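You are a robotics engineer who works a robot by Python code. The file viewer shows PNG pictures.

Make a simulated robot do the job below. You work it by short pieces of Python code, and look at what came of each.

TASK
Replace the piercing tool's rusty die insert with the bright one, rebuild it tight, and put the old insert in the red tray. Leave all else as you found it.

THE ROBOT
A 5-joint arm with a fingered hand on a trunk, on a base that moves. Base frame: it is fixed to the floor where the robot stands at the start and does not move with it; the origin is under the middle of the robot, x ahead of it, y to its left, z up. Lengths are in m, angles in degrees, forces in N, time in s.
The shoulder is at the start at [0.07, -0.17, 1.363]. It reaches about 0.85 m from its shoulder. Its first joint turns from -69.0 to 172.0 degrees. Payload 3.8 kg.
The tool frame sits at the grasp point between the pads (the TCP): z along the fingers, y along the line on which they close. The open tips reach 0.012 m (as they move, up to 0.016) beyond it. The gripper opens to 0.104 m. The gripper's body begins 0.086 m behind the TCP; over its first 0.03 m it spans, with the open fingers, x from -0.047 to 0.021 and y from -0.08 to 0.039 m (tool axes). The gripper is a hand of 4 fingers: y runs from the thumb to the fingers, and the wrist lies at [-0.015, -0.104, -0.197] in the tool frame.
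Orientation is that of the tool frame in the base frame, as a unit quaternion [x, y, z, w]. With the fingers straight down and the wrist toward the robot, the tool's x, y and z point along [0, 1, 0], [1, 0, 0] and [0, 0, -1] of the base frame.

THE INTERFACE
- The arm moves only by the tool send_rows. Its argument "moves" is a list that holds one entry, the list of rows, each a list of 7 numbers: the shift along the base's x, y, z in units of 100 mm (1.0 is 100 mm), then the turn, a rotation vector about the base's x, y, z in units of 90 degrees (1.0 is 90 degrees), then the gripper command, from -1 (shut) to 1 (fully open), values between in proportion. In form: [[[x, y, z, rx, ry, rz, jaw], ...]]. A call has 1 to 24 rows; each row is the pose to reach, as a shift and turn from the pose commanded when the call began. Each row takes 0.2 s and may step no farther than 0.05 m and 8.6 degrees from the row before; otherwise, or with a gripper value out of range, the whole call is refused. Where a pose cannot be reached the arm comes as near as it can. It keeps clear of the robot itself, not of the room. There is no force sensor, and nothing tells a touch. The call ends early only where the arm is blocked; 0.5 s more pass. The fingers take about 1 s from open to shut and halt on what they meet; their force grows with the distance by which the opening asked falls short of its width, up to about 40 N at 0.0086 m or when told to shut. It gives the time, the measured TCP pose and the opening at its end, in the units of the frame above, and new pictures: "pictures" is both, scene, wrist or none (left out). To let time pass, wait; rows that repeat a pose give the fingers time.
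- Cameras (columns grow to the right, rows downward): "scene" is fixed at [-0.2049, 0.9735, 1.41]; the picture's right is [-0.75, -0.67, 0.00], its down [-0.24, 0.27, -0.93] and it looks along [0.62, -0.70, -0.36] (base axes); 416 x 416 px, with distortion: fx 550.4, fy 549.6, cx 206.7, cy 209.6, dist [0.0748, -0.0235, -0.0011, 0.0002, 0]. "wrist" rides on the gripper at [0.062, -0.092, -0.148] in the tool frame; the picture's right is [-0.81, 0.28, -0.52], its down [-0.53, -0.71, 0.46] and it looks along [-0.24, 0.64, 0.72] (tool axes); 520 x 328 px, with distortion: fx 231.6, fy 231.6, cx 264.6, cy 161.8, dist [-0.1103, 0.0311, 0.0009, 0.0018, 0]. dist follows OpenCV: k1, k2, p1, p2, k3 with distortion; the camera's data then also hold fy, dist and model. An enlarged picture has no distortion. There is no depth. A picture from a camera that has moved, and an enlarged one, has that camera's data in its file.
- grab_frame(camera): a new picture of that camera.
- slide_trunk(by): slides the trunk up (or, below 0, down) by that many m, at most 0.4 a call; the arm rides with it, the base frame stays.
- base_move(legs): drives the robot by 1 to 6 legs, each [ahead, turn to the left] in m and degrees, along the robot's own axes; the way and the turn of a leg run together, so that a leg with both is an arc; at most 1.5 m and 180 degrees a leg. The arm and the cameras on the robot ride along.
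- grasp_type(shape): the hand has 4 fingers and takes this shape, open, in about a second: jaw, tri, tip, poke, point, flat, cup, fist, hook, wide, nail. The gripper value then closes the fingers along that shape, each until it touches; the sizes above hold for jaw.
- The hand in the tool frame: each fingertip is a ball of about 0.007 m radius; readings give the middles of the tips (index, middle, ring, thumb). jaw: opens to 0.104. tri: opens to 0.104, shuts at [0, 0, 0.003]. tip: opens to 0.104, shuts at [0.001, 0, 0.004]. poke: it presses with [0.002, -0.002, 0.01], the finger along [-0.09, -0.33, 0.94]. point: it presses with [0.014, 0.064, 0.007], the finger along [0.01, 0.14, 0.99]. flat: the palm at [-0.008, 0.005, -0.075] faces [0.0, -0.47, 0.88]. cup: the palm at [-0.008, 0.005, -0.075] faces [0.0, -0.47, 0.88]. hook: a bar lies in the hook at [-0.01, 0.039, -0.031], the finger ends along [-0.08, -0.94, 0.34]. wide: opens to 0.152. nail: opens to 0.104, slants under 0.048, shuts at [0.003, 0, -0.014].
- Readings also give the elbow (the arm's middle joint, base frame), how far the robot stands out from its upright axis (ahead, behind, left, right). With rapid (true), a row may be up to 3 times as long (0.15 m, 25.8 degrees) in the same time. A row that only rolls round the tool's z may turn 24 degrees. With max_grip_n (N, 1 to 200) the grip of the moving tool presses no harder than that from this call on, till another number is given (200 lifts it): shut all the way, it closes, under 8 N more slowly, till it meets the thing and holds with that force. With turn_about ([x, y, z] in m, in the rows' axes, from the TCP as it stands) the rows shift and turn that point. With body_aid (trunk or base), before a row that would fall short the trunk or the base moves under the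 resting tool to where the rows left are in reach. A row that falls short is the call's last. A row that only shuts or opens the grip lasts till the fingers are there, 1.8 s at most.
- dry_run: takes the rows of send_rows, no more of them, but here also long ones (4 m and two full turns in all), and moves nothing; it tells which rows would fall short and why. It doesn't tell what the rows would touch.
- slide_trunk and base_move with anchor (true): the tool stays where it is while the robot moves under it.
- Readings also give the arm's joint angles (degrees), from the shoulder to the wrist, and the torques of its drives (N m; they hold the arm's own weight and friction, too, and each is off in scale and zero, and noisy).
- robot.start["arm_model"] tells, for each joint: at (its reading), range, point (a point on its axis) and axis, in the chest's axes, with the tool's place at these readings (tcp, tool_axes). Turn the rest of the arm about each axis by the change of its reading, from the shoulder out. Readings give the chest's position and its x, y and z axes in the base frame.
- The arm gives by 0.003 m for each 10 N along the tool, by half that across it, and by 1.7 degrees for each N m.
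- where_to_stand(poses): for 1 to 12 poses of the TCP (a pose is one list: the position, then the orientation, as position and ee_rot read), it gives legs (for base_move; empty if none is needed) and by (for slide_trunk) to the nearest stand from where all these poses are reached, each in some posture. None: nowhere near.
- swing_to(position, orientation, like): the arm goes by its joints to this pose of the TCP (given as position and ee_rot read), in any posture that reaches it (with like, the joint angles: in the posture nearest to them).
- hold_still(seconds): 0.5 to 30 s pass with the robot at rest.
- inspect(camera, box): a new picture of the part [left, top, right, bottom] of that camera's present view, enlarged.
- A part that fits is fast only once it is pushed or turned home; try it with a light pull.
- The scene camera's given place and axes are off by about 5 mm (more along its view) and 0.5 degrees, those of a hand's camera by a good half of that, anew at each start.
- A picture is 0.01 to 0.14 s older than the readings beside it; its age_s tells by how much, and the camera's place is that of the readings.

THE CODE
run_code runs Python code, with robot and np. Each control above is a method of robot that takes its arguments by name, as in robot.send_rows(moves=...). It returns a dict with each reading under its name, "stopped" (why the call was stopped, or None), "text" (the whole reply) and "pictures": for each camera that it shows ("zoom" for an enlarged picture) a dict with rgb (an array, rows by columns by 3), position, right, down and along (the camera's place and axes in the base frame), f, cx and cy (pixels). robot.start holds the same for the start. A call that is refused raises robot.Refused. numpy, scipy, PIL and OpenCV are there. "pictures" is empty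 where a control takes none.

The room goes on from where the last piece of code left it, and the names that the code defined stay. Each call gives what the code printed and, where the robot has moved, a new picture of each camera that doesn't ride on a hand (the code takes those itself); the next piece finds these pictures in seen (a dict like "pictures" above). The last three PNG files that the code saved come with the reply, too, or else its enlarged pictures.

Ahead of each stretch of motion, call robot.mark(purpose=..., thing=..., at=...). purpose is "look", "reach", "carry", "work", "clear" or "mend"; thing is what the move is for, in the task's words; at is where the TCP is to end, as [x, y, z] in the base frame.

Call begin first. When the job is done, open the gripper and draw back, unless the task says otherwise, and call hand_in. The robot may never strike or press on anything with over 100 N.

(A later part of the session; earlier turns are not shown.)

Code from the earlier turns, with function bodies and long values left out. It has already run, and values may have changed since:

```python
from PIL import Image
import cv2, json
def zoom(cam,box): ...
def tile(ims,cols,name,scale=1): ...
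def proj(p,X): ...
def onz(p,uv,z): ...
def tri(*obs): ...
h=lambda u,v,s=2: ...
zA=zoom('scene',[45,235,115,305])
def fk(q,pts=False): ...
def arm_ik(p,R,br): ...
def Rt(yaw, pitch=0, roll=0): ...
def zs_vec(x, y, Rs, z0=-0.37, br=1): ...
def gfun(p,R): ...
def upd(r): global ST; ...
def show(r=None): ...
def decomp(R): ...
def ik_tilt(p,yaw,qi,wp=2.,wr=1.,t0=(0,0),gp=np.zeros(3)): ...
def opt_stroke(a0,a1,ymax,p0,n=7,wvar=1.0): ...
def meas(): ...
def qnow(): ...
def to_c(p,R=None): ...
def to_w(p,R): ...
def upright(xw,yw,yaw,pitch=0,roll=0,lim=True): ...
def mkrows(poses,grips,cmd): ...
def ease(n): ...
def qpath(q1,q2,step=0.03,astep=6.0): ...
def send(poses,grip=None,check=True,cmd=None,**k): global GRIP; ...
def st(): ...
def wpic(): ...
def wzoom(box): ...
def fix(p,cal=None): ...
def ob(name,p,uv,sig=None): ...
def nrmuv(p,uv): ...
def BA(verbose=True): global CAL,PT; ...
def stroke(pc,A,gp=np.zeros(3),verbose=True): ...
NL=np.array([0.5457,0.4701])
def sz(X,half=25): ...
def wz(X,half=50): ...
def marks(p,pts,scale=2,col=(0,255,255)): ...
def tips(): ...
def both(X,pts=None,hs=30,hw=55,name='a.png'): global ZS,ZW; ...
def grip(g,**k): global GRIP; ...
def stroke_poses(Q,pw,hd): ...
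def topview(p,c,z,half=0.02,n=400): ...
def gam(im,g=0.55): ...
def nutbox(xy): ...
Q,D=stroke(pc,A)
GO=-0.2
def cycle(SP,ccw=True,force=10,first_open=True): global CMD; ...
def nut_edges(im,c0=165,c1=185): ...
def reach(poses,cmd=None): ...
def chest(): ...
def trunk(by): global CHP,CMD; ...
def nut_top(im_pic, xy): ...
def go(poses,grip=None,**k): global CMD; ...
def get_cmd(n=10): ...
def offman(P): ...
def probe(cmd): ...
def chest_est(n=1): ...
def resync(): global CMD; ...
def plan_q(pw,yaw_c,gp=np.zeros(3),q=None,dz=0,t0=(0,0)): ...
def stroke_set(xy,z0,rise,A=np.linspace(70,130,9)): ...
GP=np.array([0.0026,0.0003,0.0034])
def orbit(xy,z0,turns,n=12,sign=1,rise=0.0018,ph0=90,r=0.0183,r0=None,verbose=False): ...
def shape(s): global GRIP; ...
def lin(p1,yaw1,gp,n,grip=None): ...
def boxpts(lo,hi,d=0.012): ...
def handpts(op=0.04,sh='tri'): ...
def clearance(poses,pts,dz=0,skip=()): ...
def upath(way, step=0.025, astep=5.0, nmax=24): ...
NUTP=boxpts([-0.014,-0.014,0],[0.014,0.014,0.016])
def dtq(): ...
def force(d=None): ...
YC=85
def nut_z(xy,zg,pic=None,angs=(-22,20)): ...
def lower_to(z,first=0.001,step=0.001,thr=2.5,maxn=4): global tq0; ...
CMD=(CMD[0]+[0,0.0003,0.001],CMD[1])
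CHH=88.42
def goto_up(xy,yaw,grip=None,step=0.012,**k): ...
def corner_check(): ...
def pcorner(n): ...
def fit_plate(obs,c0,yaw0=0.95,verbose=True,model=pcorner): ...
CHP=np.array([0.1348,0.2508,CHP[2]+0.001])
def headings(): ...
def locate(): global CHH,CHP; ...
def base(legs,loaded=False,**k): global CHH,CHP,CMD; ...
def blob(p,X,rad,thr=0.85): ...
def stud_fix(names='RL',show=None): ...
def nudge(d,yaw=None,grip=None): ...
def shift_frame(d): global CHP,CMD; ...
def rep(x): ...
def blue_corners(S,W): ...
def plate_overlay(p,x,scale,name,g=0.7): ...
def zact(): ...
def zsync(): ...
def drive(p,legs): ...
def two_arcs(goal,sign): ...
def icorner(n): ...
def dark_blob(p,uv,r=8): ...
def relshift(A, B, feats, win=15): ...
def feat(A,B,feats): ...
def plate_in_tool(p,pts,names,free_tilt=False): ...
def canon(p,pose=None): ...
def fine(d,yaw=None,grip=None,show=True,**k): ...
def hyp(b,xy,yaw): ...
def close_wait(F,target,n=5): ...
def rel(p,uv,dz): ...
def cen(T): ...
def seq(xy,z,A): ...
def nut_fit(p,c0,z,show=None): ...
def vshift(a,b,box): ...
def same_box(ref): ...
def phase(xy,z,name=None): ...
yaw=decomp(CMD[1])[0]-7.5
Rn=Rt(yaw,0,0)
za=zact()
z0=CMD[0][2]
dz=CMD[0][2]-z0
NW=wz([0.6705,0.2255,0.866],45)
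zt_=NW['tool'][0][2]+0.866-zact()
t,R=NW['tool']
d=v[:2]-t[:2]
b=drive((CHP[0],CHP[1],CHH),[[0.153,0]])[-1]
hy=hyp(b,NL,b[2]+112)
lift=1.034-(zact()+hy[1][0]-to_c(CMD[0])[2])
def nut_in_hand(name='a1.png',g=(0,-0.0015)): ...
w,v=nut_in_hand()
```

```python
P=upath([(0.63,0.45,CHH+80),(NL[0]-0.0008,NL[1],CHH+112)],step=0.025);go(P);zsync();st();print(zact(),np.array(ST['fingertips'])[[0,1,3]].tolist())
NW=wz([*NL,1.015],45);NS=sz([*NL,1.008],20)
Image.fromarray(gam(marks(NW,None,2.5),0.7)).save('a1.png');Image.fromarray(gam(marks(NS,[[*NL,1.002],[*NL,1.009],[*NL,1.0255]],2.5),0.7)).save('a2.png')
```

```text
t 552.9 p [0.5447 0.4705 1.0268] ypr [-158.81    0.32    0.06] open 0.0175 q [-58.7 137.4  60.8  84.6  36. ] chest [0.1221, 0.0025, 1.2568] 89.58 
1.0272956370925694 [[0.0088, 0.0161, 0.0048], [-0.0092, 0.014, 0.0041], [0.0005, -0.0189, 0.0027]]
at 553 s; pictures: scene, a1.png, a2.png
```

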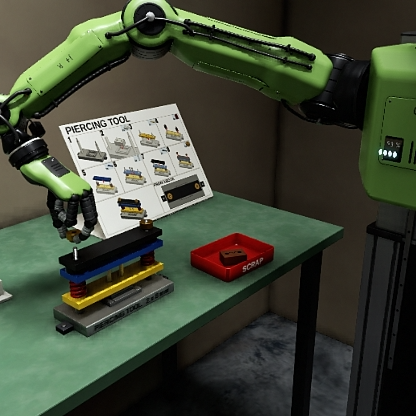

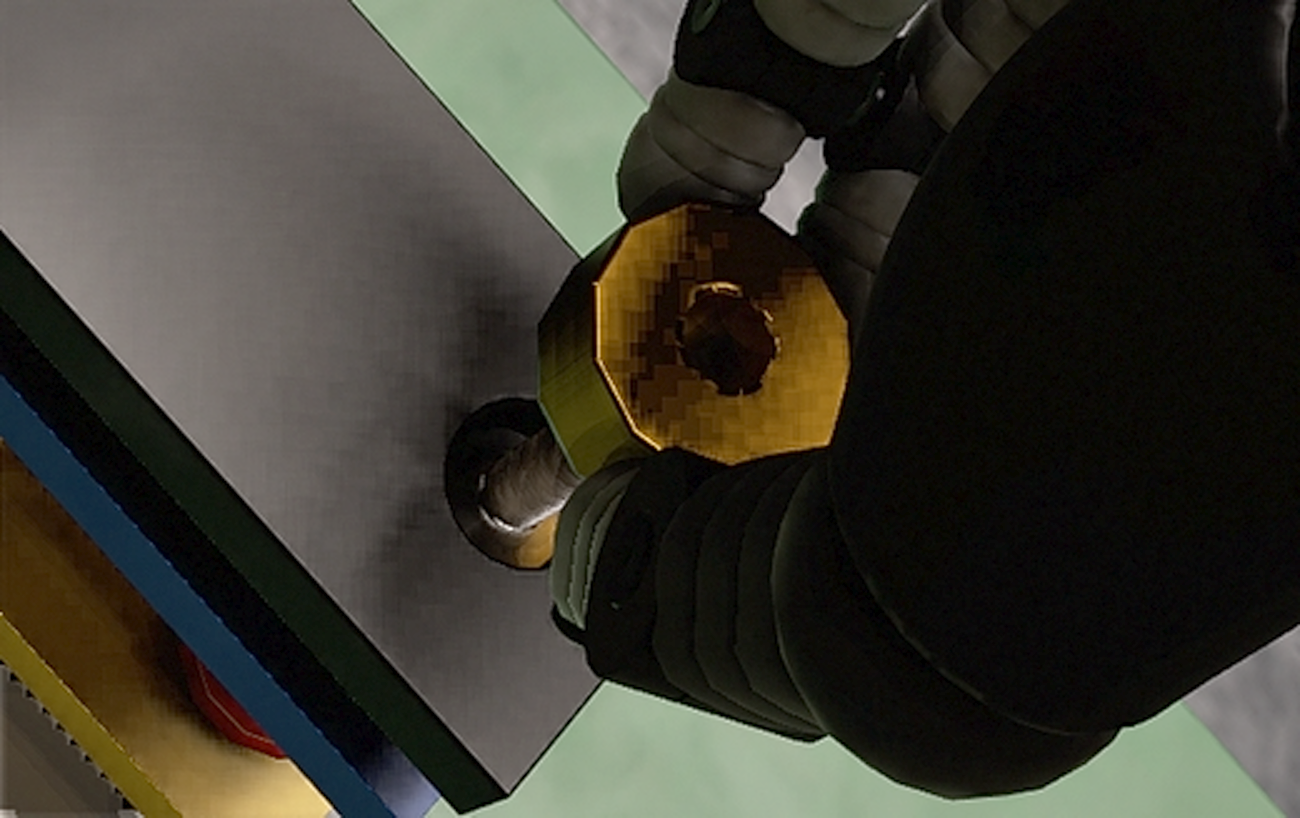

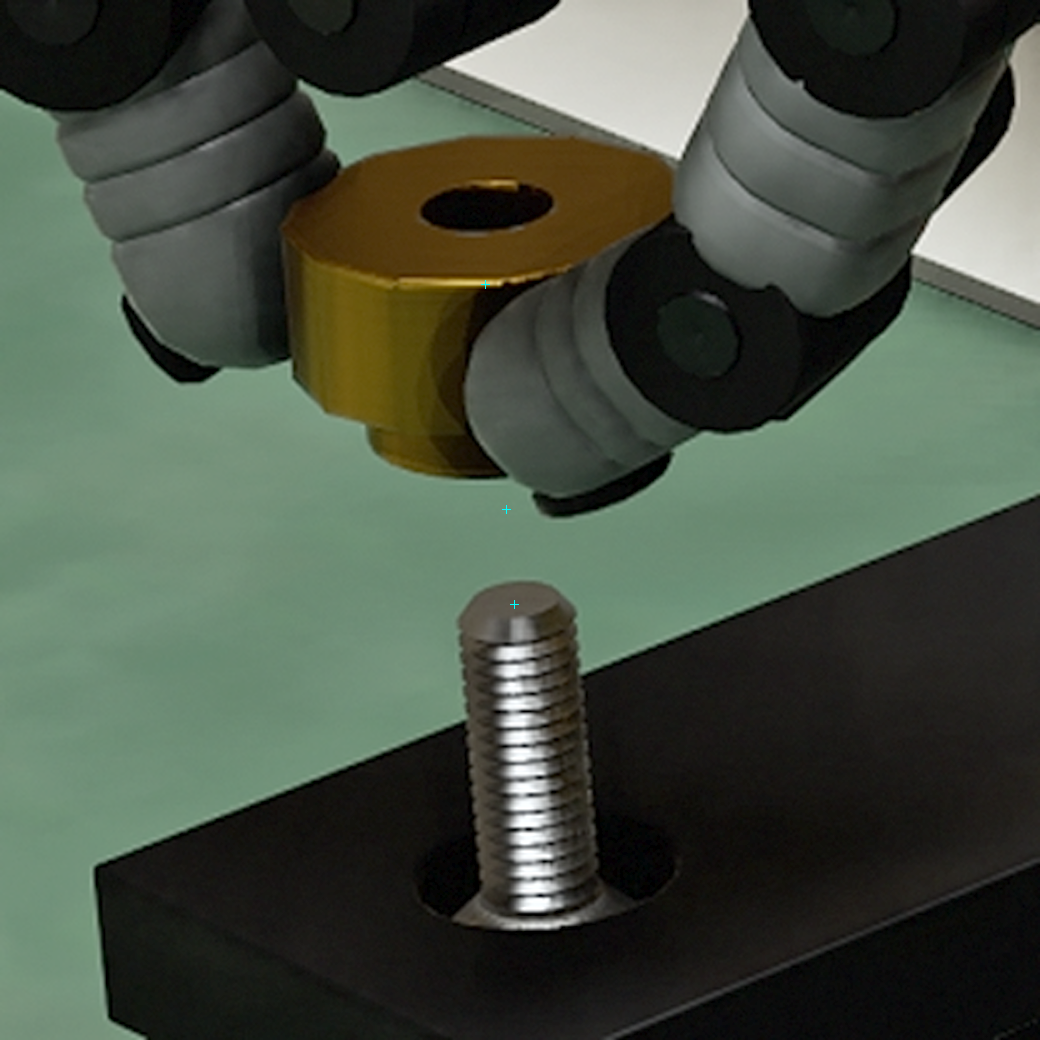

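```python
s=2.5;Nc=fix(canon(NW));Sc=fix(NS)
nt,e1=tri((Nc,h(727,338,s)),(Sc,h(487,205,s)));hp,e2=tri((Nc,h(522,483,s)),(Sc,h(548,872,s)))
print('nut top',nt,e1,'plate hole',hp,e2,'diff',nt-hp)
print('stud top scene',onz(Sc,h(517,600,s),1.002),'stud base wrist',onz(Nc,h(513,494,s),0.979),'nut bottom',onz(Sc,h(497,430,s),nt[2]-0.0165))
print('wrist only: nut',onz(Nc,h(727,338,s),NW['tool'][0][2]+0.0025),'hole',onz(Nc,h(522,483,s),0.982+NW['tool'][0][2]-zact()))
```

```text
nut top [0.5466 0.4692 1.0305] [0.00038640930441236255, 0.0003864093044123749] plate hole [0.5442 0.4708 0.9826] [0.0004020457607190382, 0.0004020457607191605] diff [ 0.0024 -0.0016  0.0479]
stud top scene [0.5461 0.4696 1.002 ] stud base wrist [0.5441 0.4717 0.979 ] nut bottom [0.5472 0.4692 1.014 ]
wrist only: nut [0.546  0.4697 1.0293] hole [0.5438 0.4713 0.9815]
at 553 s; pictures: none, as the robot has not moved
```

```python
fine([-0.0020,0.0016,0]);trunk(-0.009);st()
NW=wz([*NL,1.012],45);NS=sz([*NL,1.008],20)
Image.fromarray(gam(marks(NW,None,2.5),0.7)).save('a1.png');Image.fromarray(gam(marks(NS,[[*NL,1.002],[*NL,1.009],[*NL,1.0215]],2.5),0.7)).save('a2.png')
```

```text
fine tilt [-158.42    0.33   -0.05]
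t 554.4 p [0.5431 0.4711 1.0189] ypr [-158.4     0.41   -0.  ] open 0.0188 q [-58.5 137.8  61.2  84.2  36. ] chest [0.1231, 0.0023, 1.2476] 89.58
at 554 s; pictures: scene, a1.png, a2.png
```

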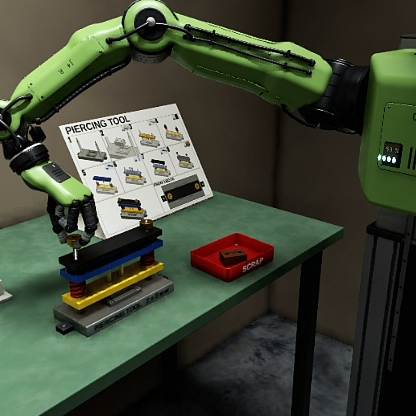

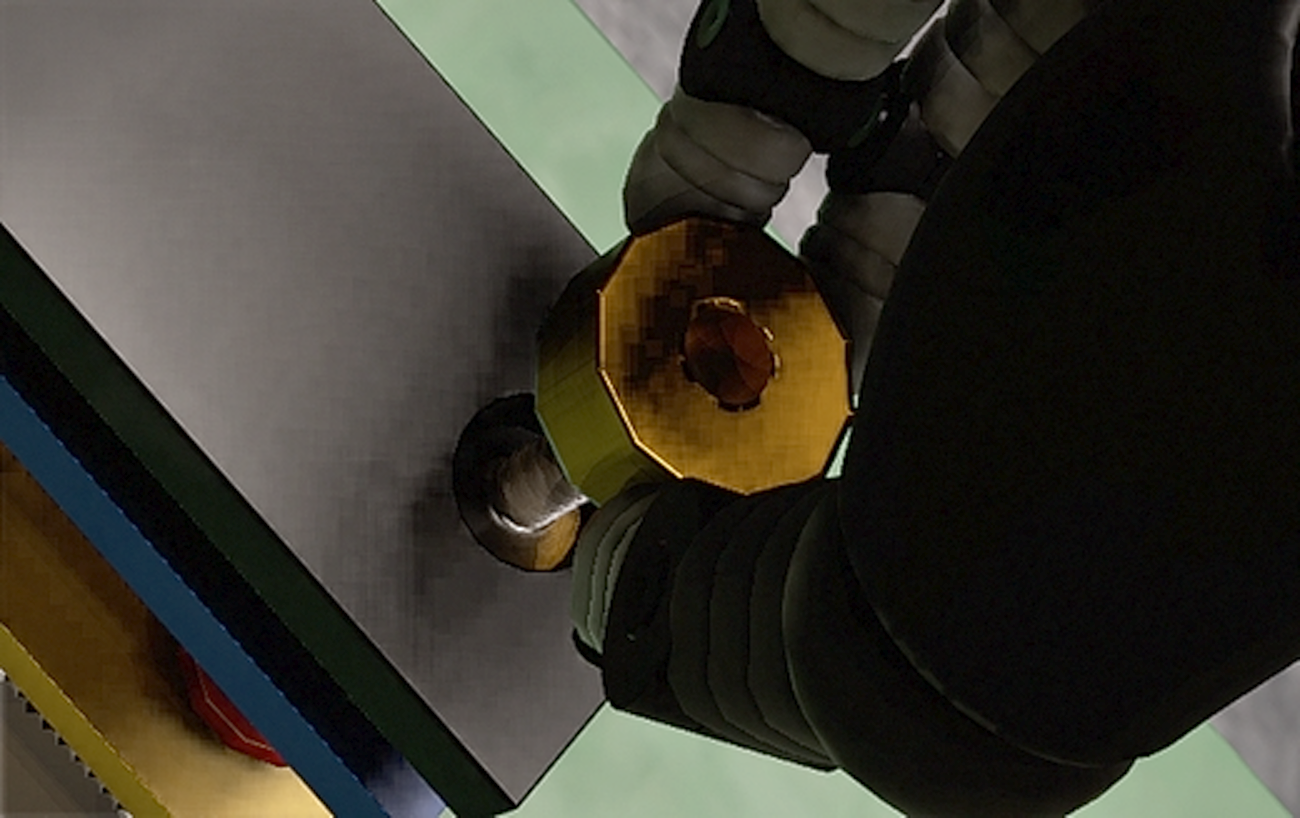

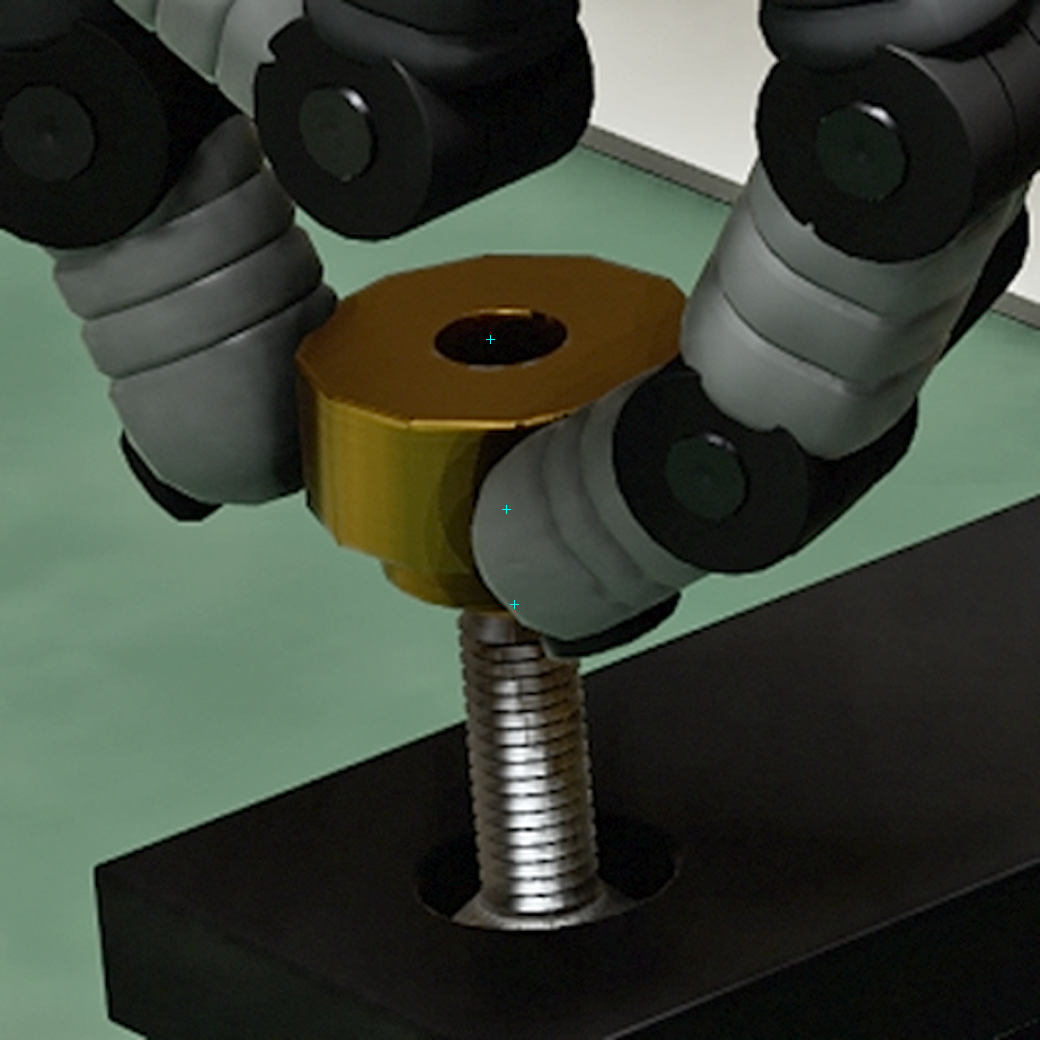

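```python
s=2.5;Nc=fix(canon(NW));Sc=fix(NS)
nt,e1=tri((Nc,h(730,353,s)),(Sc,h(501,337,s)));hp,e2=tri((Nc,h(526,483,s)),(Sc,h(548,872,s)))
print('nut top',nt,e1,'plate hole',hp,e2,'diff',nt-hp);print('stud base wrist',onz(Nc,h(523,492,s),0.9795))
if np.linalg.norm((nt-hp)[:2])<0.0013:
    tq0=np.array(ST['joint torques']);trunk(-0.008);f=force();print(zact(),f)
    z,p_=nut_z(NL,1.0135,angs=(-45,-10));print(z)
    if f[2]<3:
        trunk(-0.0098);print(zact(),force());z,p_=nut_z(NL,1.004,angs=(-45,-10));print(z)
    NS=sz([*NL,1.008],20);Image.fromarray(gam(marks(NS,[[*NL,1.002],[*NL,1.009],[*NL,1.0215]],2.5),0.7)).save('a2.png')
```

```text
nut top [0.5446 0.47   1.0219] [2.0600619172400576e-05, 2.0600619172510815e-05] plate hole [0.5454 0.4697 0.9819] [9.959243995538163e-05, 9.95924399553285e-05] diff [-0.0008  0.0003  0.04  ]
stud base wrist [0.545  0.4704 0.9795]
1.0112466872036063 [-1.1  0.2 -3.3]
1.0133
1.0015816551948826 [-0.9  2.4  0. ]
1.0038
at 556 s; pictures: scene, a2.png
```

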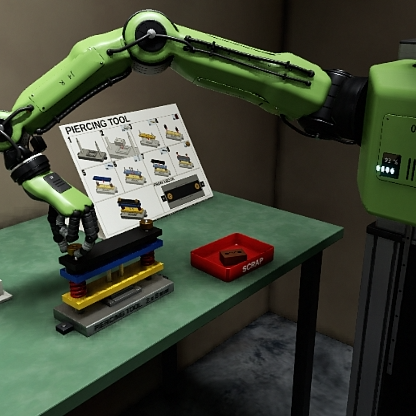

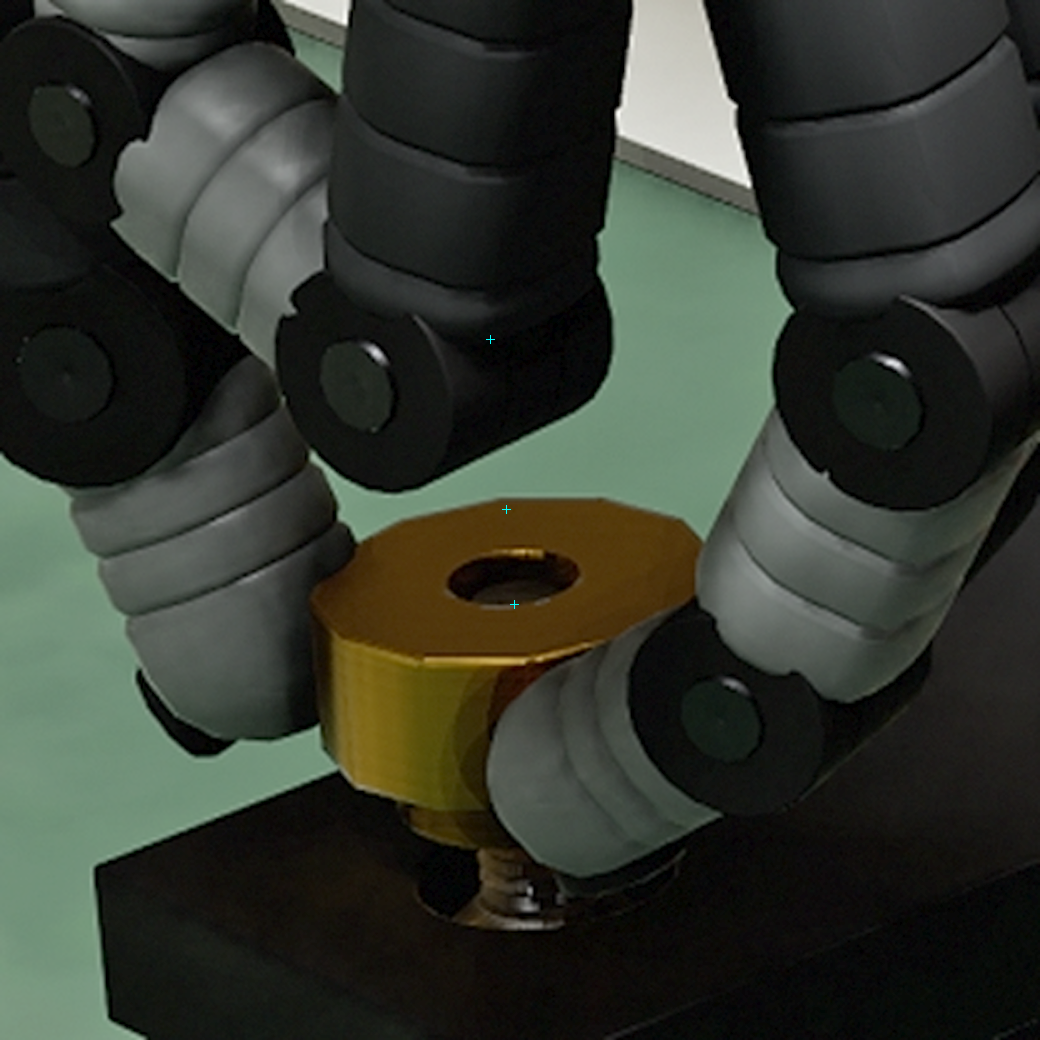

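```python
zsync()
robot.mark(purpose='work',thing='left brass nut (screw on)',at=[NL[0],NL[1],0.998])
NLc=CMD[0][:2].copy();zs=CMD[0][2]
P=seq(NLc,np.r_[zs-0.0008,np.linspace(zs-0.001,zs-0.0014,6)],np.r_[112,np.linspace(105,72,6)]);print([tuple(np.round(decomp(R)[1:],1)) for p,R in P])
go(P);st();print(np.array(ST['fingertips'])[[0,1,3]].tolist())
q1_=sz([*NL,1.0],20);tq0=np.array(ST['joint torques'])
fine([0,0,0.003],show=False);q2_=sz([*NL,1.0],20);print(force(),ST['position'])
tile([gam(marks(p,None,1.4),0.7) for p in (q1_,q2_)],2,'a1.png')
```

```text
[(np.float64(0.4), np.float64(-0.1)), (np.float64(1.1), np.float64(-0.7)), (np.float64(1.2), np.float64(-1.3)), (np.float64(0.8), np.float64(-1.3)), (np.float64(0.3), np.float64(-0.6)), (np.float64(-0.3), np.float64(0.8)), (np.float64(-0.8), np.float64(2.7))]
t 557.8 p [0.5447 0.4736 1.0009] ypr [161.43  -0.63   2.65] open 0.0177 q [-46.4 126.4  74.8  62.4  69.8] chest [0.1248, 0.0034, 1.2295] 89.58 
[[0.0094, 0.015, 0.0035], [-0.0088, 0.0112, 0.0038], [0.0005, -0.0205, 0.0037]]
[-0.1  0.1 -7. ] [0.5445, 0.4742, 1.0013]
at 558 s; pictures: scene, a1.png
```

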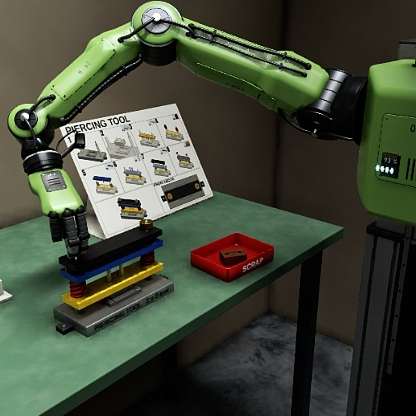

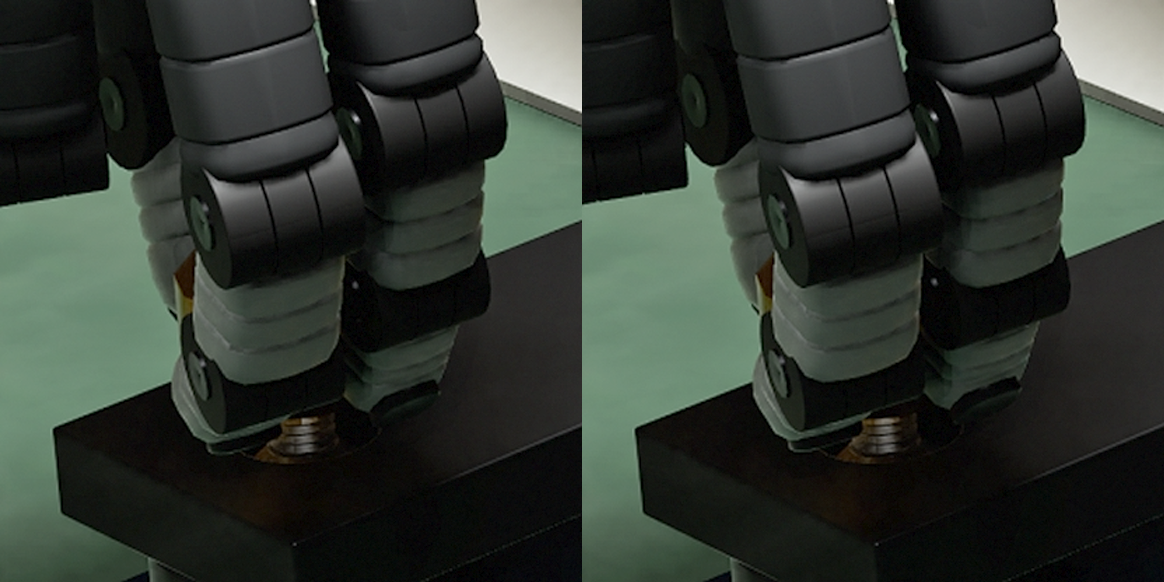

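```python
grip(GO);trunk(0.028);zsync();st()
v=phase([0.545,0.4702],1.0036,'a2.png');t=meas()[0];print(v,'nut-TCP',v[:2]-t[:2],'CMD-frame nut',CMD[0][:2]+v[:2]-t[:2],to_w(*fk(qnow()))[0],CMD[0]);vL0=v
shape('poke')
NLo=CMD[0][:2]+v[:2]-t[:2];zb=0.9966
go(lin([NLo[0],NLo[1]+0.023,CMD[0][2]-0.0034],YC,GP,3));zsync()
trunk(zb+0.0034-zact());zsync();st();print(zact(),CMD[0],tips()[0])
z,p_=nut_z(NL,1.003,angs=(10,40));print(z);NS=sz([*NL,1.0],26);Image.fromarray(gam(marks(NS,None,2),0.7)).save('a1.png')
```

```text
t 560.7 p [0.5425 0.4722 1.0306] ypr [161.5   -0.68   2.9 ] open 0.0423 q [-46.4 126.4  74.8  62.7  70. ] chest [0.1233, 0.0025, 1.2587] 89.58 
[ 0.5459  0.4707 20.1313  0.0129] nut-TCP [ 0.0034 -0.0015] CMD-frame nut [0.5463 0.4702] [0.5421 0.4728 1.0308] [0.5429 0.4717 1.0308]
t 564.9 p [0.5457 0.4953 1.0004] ypr [174.29   3.51  -6.26] open 0.0001 q [-47.6 130.2  74.   61.1  55.9] chest [0.1226, 0.0027, 1.2262] 89.58 
1.000062744098817 [0.5466 0.4954 0.9991] [0.5441 0.4929 0.997 ]
1.0039
at 565 s; pictures: scene, a2.png, a1.png
```

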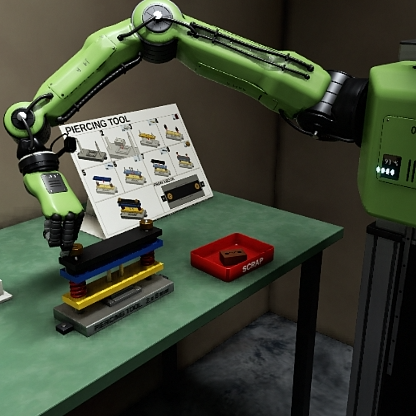

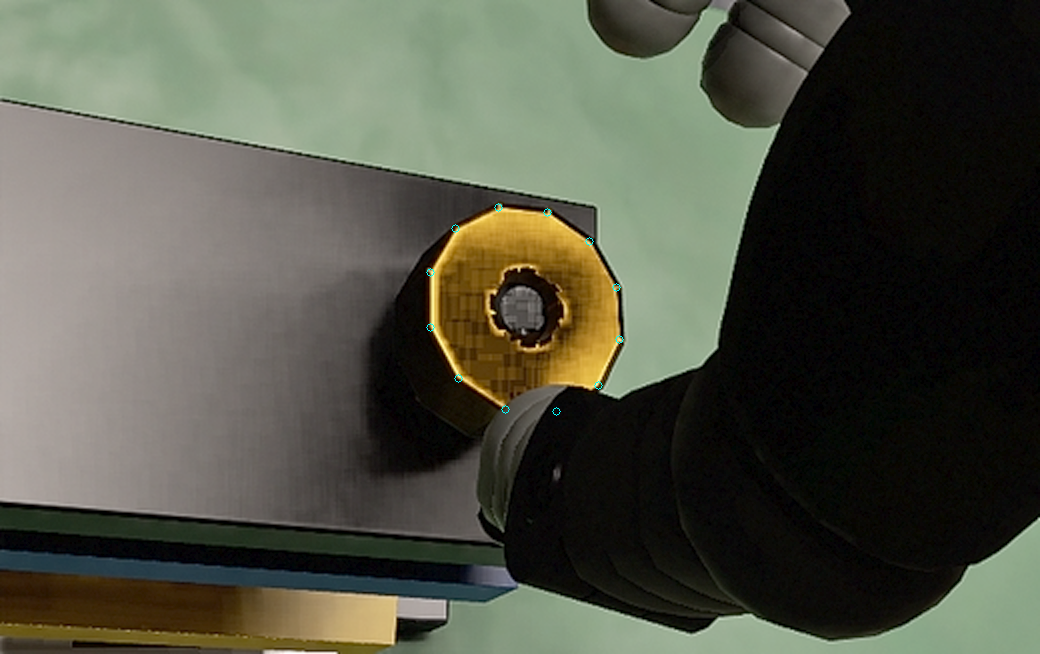

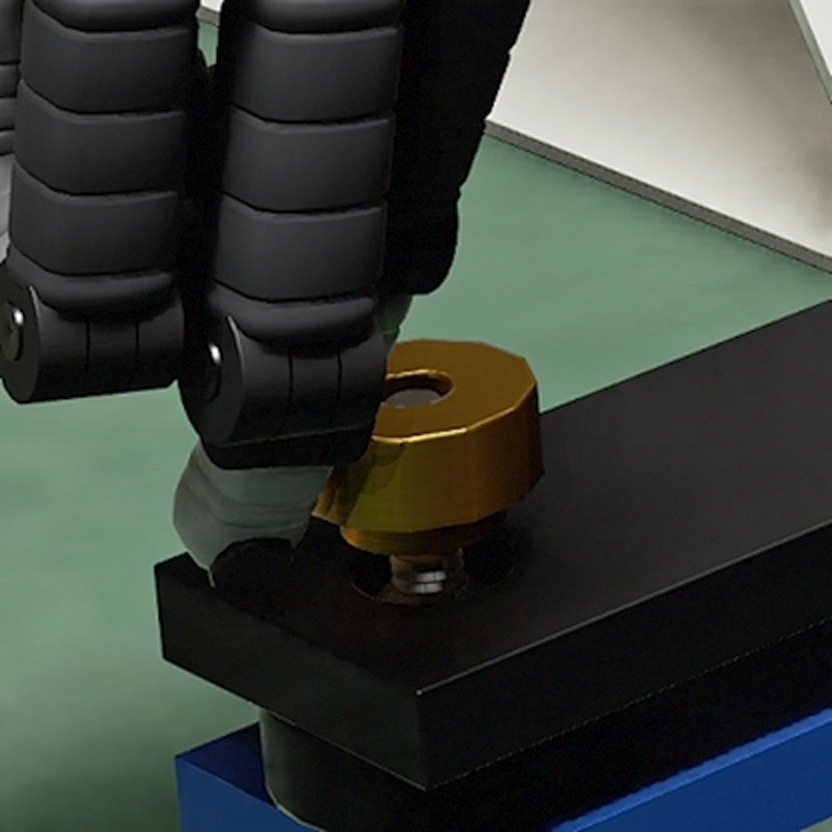

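```python
ANG=(15,45);zref=nut_z(NL,0.999,pic=zA,angs=ANG)[0];z=nut_z(NL,1.003,angs=ANG)[0];print('ref',zref,'now',z)
zb0=(CMD[0]+CMD[1]@GP)[2]-0.0003
go(orbit(NLo,zb0,2,sign=-1,rise=0.001,r=0.0163,r0=0.023));z1,p_=nut_z(NL,z-0.0015,angs=ANG);print(z1,tips()[0],ST['time'],ST['stopped'])
if not ST['stopped'] and z1>zref+0.0025:
    zb0=(CMD[0]+CMD[1]@GP)[2];rise=max(0,min(0.0007,(tips()[0][2]-0.9925)/2))
    go(orbit(NLo,zb0,2,sign=-1,rise=rise,r=0.0162));z2,p_=nut_z(NL,z1-0.0015,angs=ANG);print(z2,tips()[0],ST['time'],ST['stopped'])
st();NS=sz([*NL,1.0],26);Image.fromarray(gam(marks(NS,None,2),0.7)).save('a1.png')
```

```text
ref 0.9991 now 1.0039
1.0023 [0.5428 0.4881 0.9938] 570.2 None
1.0006 [0.5431 0.4873 0.9929] 575.5 None
t 575.5 p [0.5445 0.489  0.996 ] ypr [174.45   2.51  -5.15] open 0.0001 q [-47.9 129.5  73.9  62.2  56. ] chest [0.1225, 0.0017, 1.228] 89.58
at 575 s; pictures: scene, a1.png
```

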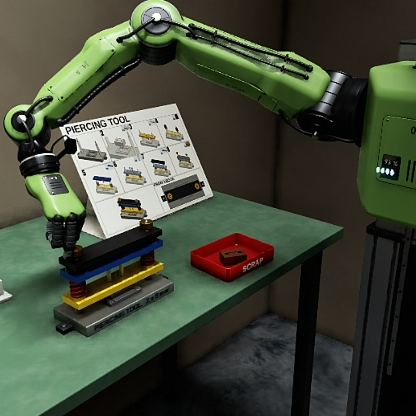

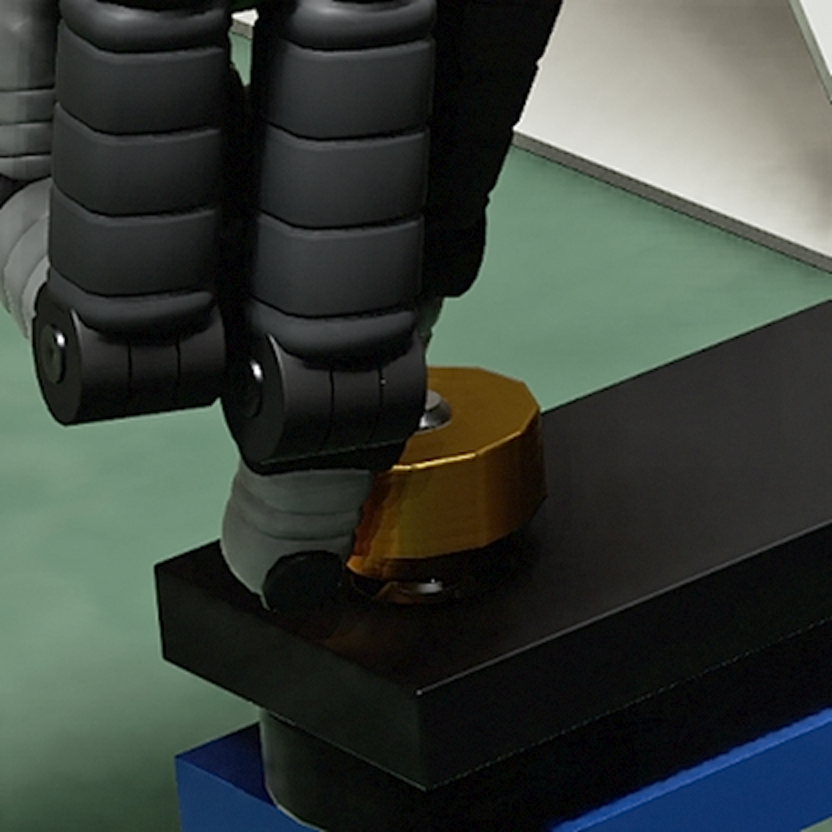

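```python
zb0=(CMD[0]+CMD[1]@GP)[2]
P=orbit(NLo,zb0,1.5,sign=-1,rise=0.0,r=0.0162)
P.append(plan_q([NLo[0],NLo[1]-0.0235,zb0+0.002],YC,GP,Q[2])[0])
go(P);st();z3,p_=nut_z(NL,0.9995,angs=ANG);print(z3,nut_z(NL,0.9995)[0],nut_z(NL,0.999,pic=zA)[0],tips()[0])
NS=sz([*NL,1.0],26);Image.fromarray(gam(marks(NS,None,2),0.7)).save('a1.png')
```

```text
t 579.7 p [0.5453 0.4505 0.9965] ypr [174.38  -2.09   5.38] open 0.0001 q [-50.8 128.4  69.8  74.3  59.9] chest [0.1214, 0.0028, 1.2276] 89.58 
0.9994 0.9992 0.999 [0.5446 0.4479 0.9935]
at 580 s; pictures: scene, a1.png
```

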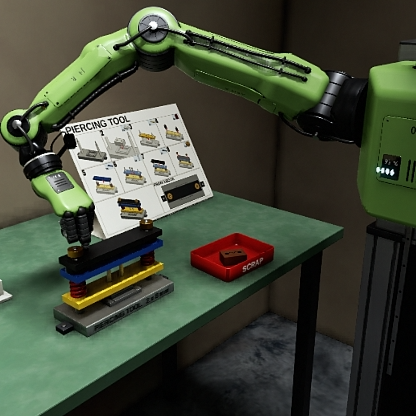

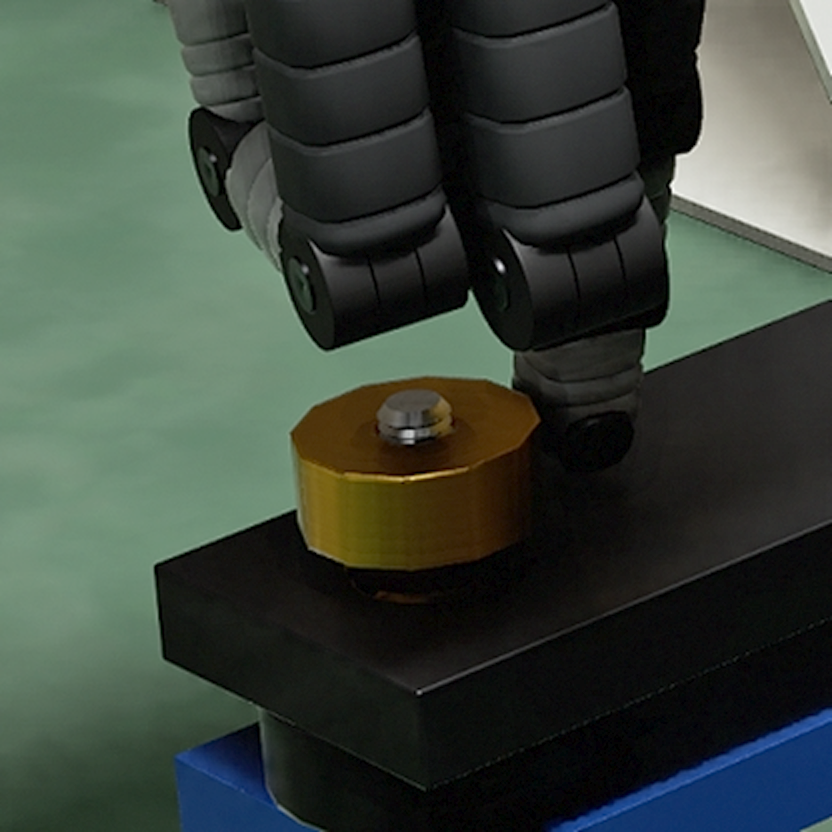

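```python
trunk(0.031);zsync();shape('tri')
robot.mark(purpose='work',thing='left brass nut (tighten)',at=[NL[0],NL[1],0.997])
P=lin([*NLo,CMD[0][2]],122,np.zeros(3),7);print([tuple(np.round(decomp(R)[1:],1)) for p,R in P],to_c(P[-1][0]))
go(P,grip=GO);zsync()
v=phase([0.5458,0.4705],0.9992,'a2.png');t=meas()[0];print(v,v[:2]-t[:2]);NLc=CMD[0][:2]+0.8*(v[:2]-t[:2]);PH=[v[2]]
trunk(0.9968-zact());zsync();st();zs=CMD[0][2]+0.9968-zact();print(zact(),zs)
bA=same_box(zA)
for dx in (0,-1,1):
    for dy in (0,-1,1):
        b_=[bA[0]+dx,bA[1]+dy,bA[2]+dx,bA[3]+dy];n_=zoom('scene',b_)
        if abs(n_['cx']-zA['cx'])<1 and abs(n_['cy']-zA['cy'])<1: bAok=b_
print(bAok,zA['f'],zA['cx'],zA['cy'])
```

```text
[(np.float64(-2.1), np.float64(4.0)), (np.float64(-1.7), np.float64(2.5)), (np.float64(-1.3), np.float64(1.3)), (np.float64(-1.0), np.float64(0.5)), (np.float64(-1.2), np.float64(0.1)), (np.float64(-1.6), np.float64(-0.5)), (np.float64(-2.0), np.float64(-1.1))] [ 0.47   -0.4204 -0.2296]
[ 0.5453  0.4714 20.3816  0.0128] [0.0003 0.0008]
t 584.6 p [0.5434 0.4695 0.9976] ypr [-148.55   -1.74   -1.  ] open 0.0418 q [-62.7 140.   55.8  91.1  26.5] chest [0.1214, 0.0019, 1.2285] 89.58 
0.9980938223917795 0.9970881339308832
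[45, 235, 115, 305] 3276.8 958.3 -150.8
at 585 s; pictures: scene, a2.png
```

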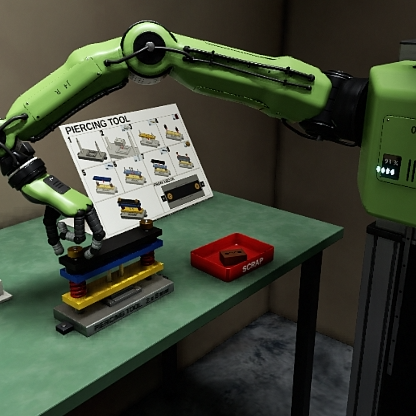

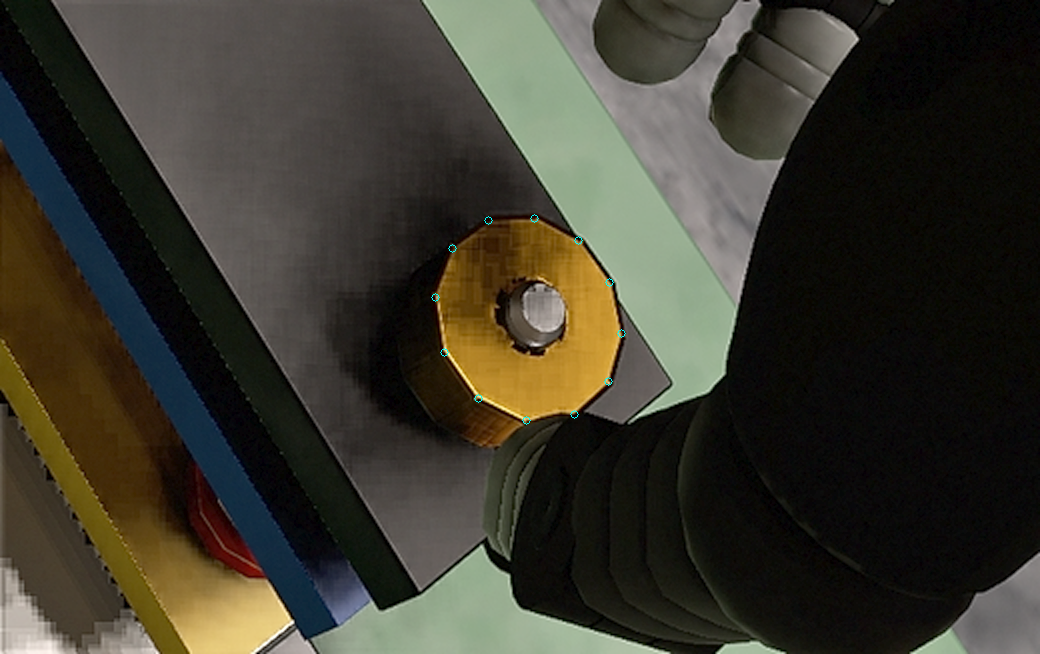

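```python
def dzL():
    n=zoom('scene',bAok);ppm=np.linalg.norm(proj(fix(n),[*NL,0.999])-proj(fix(n),[*NL,0.998]))
    r=[vshift(zA,n,b) for b in ((165,60,200,72),(150,96,185,116),(150,126,185,142))]
    return [(round(float(c),2),round(float(-d/ppm),3)) for c,d in r],n
print('mm above first height',dzL()[0])
A=np.linspace(122,70,8);SP=seq(NLc,zs,A)
go([SP[0],SP[0]]+SP[1:],grip=[GO]+[-1]*8,max_grip_n=12);st();print(np.array(ST['fingertips'])[[0,1,3]].tolist())
go([SP[-1]]+SP[::-1][1:],grip=GO);st()
v=phase([0.5455,0.4707],0.999,'a2.png');t=meas()[0];print(v,v[:2]-t[:2]);PH.append(v[2])
r,n=dzL();print(r)
tile([cv2.resize(gam(p['rgb'],0.7)[40:170,100:270],None,fx=6,fy=5,interpolation=cv2.INTER_CUBIC) for p in (zA,n)],1,'a1.png')
```

```text
mm above first height [(0.76, 0.291), (0.85, 0.227), (0.92, 0.21)]
t 587.9 p [0.5445 0.4704 0.9949] ypr [159.52  -0.77   3.51] open 0.0186 q [-46.5 125.5  74.9  61.9  71.3] chest [0.1229, 0.0021, 1.2278] 89.58 
[[0.0087, 0.0155, 0.0036], [-0.009, 0.0149, 0.0028], [-0.0008, -0.0182, 0.0019]]
t 590.7 p [0.5445 0.4704 0.9954] ypr [-148.3    -1.58   -0.95] open 0.0421 q [-63.  140.1  55.9  90.7  26.2] chest [0.1226, 0.0024, 1.2279] 89.58 
[0.5449 0.4706 1.3909 0.0128] [0.0004 0.0002]
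[(0.43, 0.146), (0.93, 0.065), (0.98, 0.129)]
at 591 s; pictures: scene, a2.png, a1.png
```

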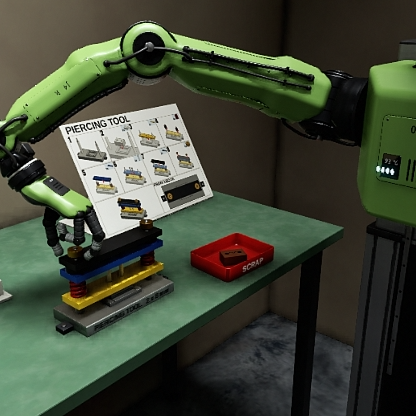

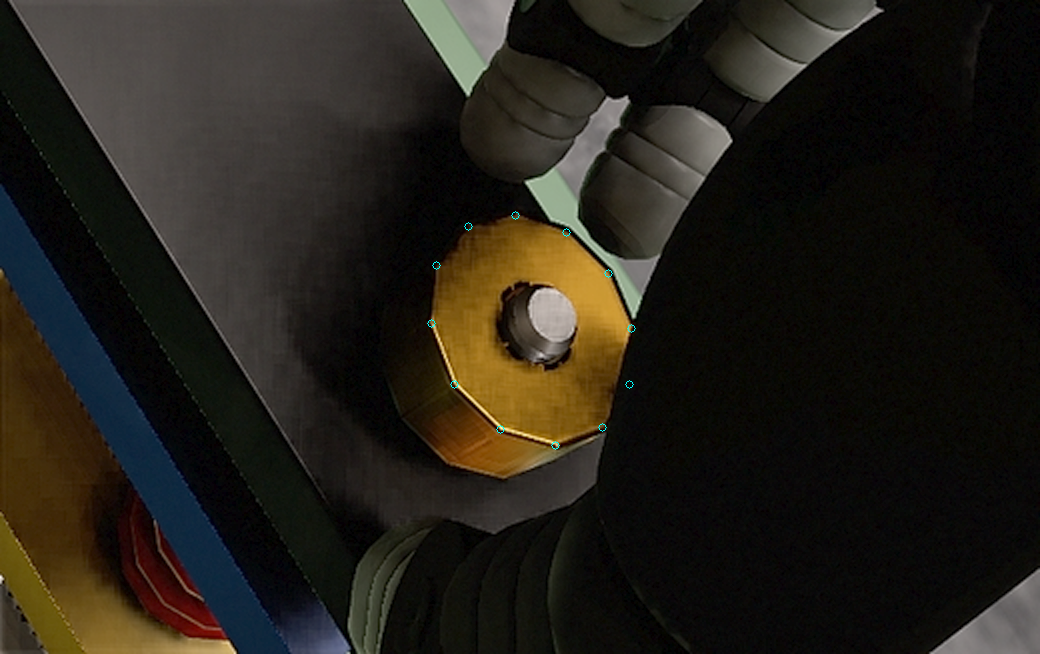

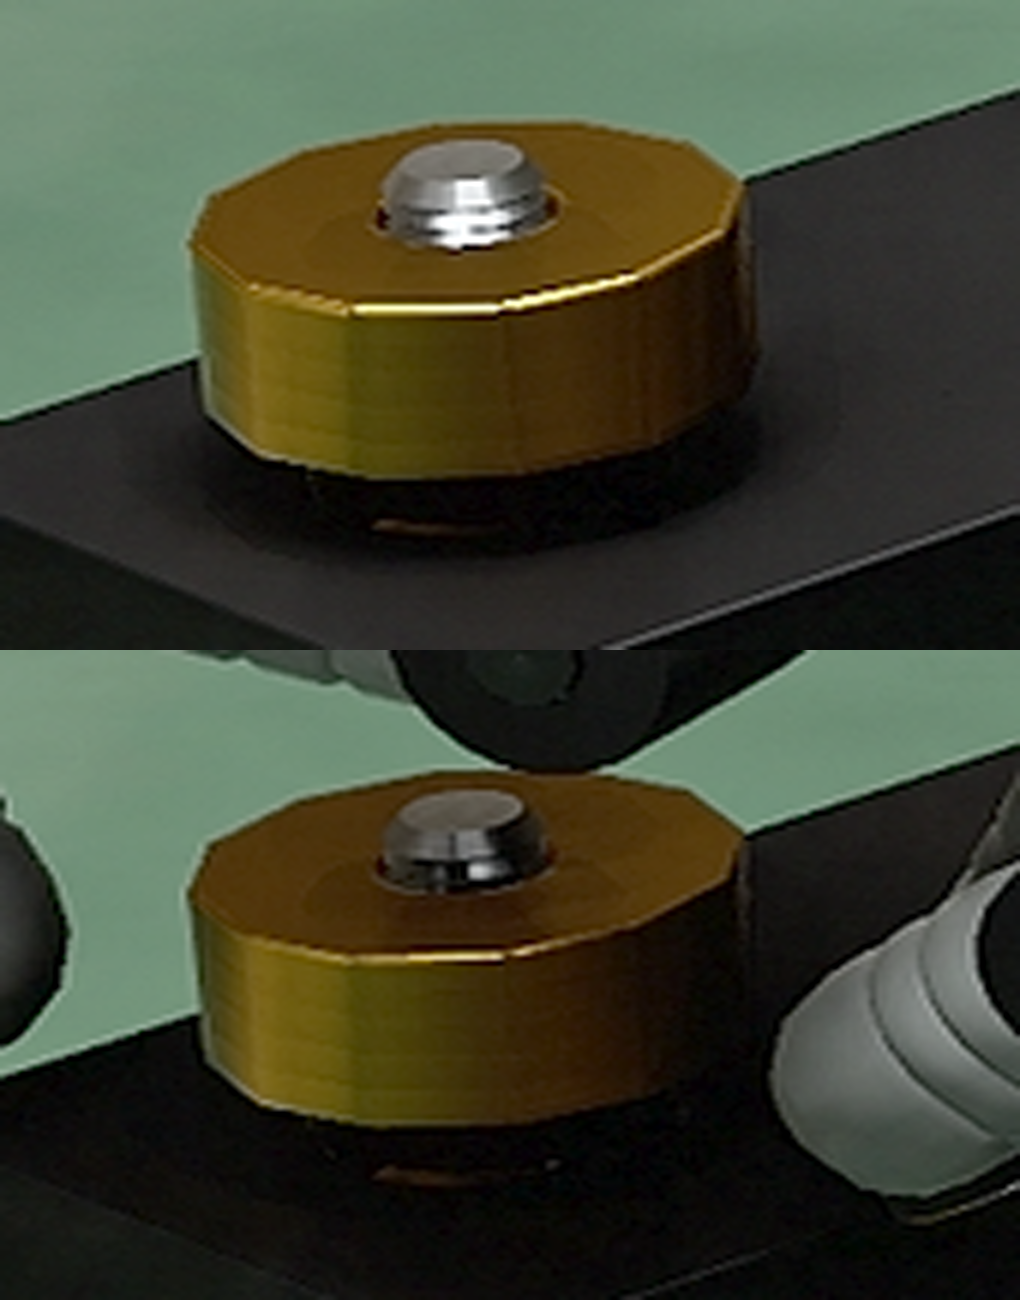

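```python
NLc=CMD[0][:2]+0.7*(v[:2]-t[:2]);zs=CMD[0][2]+0.0005
A=[122,115,108,101,94,87,80,74,68];SP=seq(NLc,zs,A)
go([SP[0],SP[0]]+SP[1:4],grip=[GO]+[-1]*4,max_grip_n=14);st();print(np.array(ST['fingertips'])[[0,1,3]].tolist())
v=phase([0.5455,0.4707],0.999,'a1.png');print(v)
go(SP[4:],max_grip_n=40);st();print(np.array(ST['fingertips'])[[0,1,3]].tolist(),ST['joint torques'])
v=phase([0.5455,0.4707],0.999,'a2.png');print(v)
```

```text
t 593.4 p [0.5443 0.4704 0.9957] ypr [-169.46    1.29   -0.78] open 0.0205 q [-54.3 134.   66.7  76.2  44.6] chest [0.1234, 0.002, 1.2278] 89.58 
[[0.0087, 0.0174, 0.0043], [-0.0074, 0.015, 0.0031], [-0.0009, -0.0165, 0.0027]]
[ 0.5448  0.4706 19.5102  0.0127]
t 595.1 p [0.5455 0.4717 0.9953] ypr [157.44  -1.02   4.01] open 0.012 q [-46.1 125.1  75.2  61.1  73. ] chest [0.1231, 0.0023, 1.2278] 89.58 
[[0.0073, 0.0149, 0.0043], [-0.0095, 0.0126, 0.0029], [-0.0057, -0.0159, 0.0015]] [14.96, 10.32, -0.58, -4.07, 0.0, 1.23, 0.39]
[0.5465 0.4706 6.2747 0.0129]
at 595 s; pictures: scene, a1.png, a2.png
```

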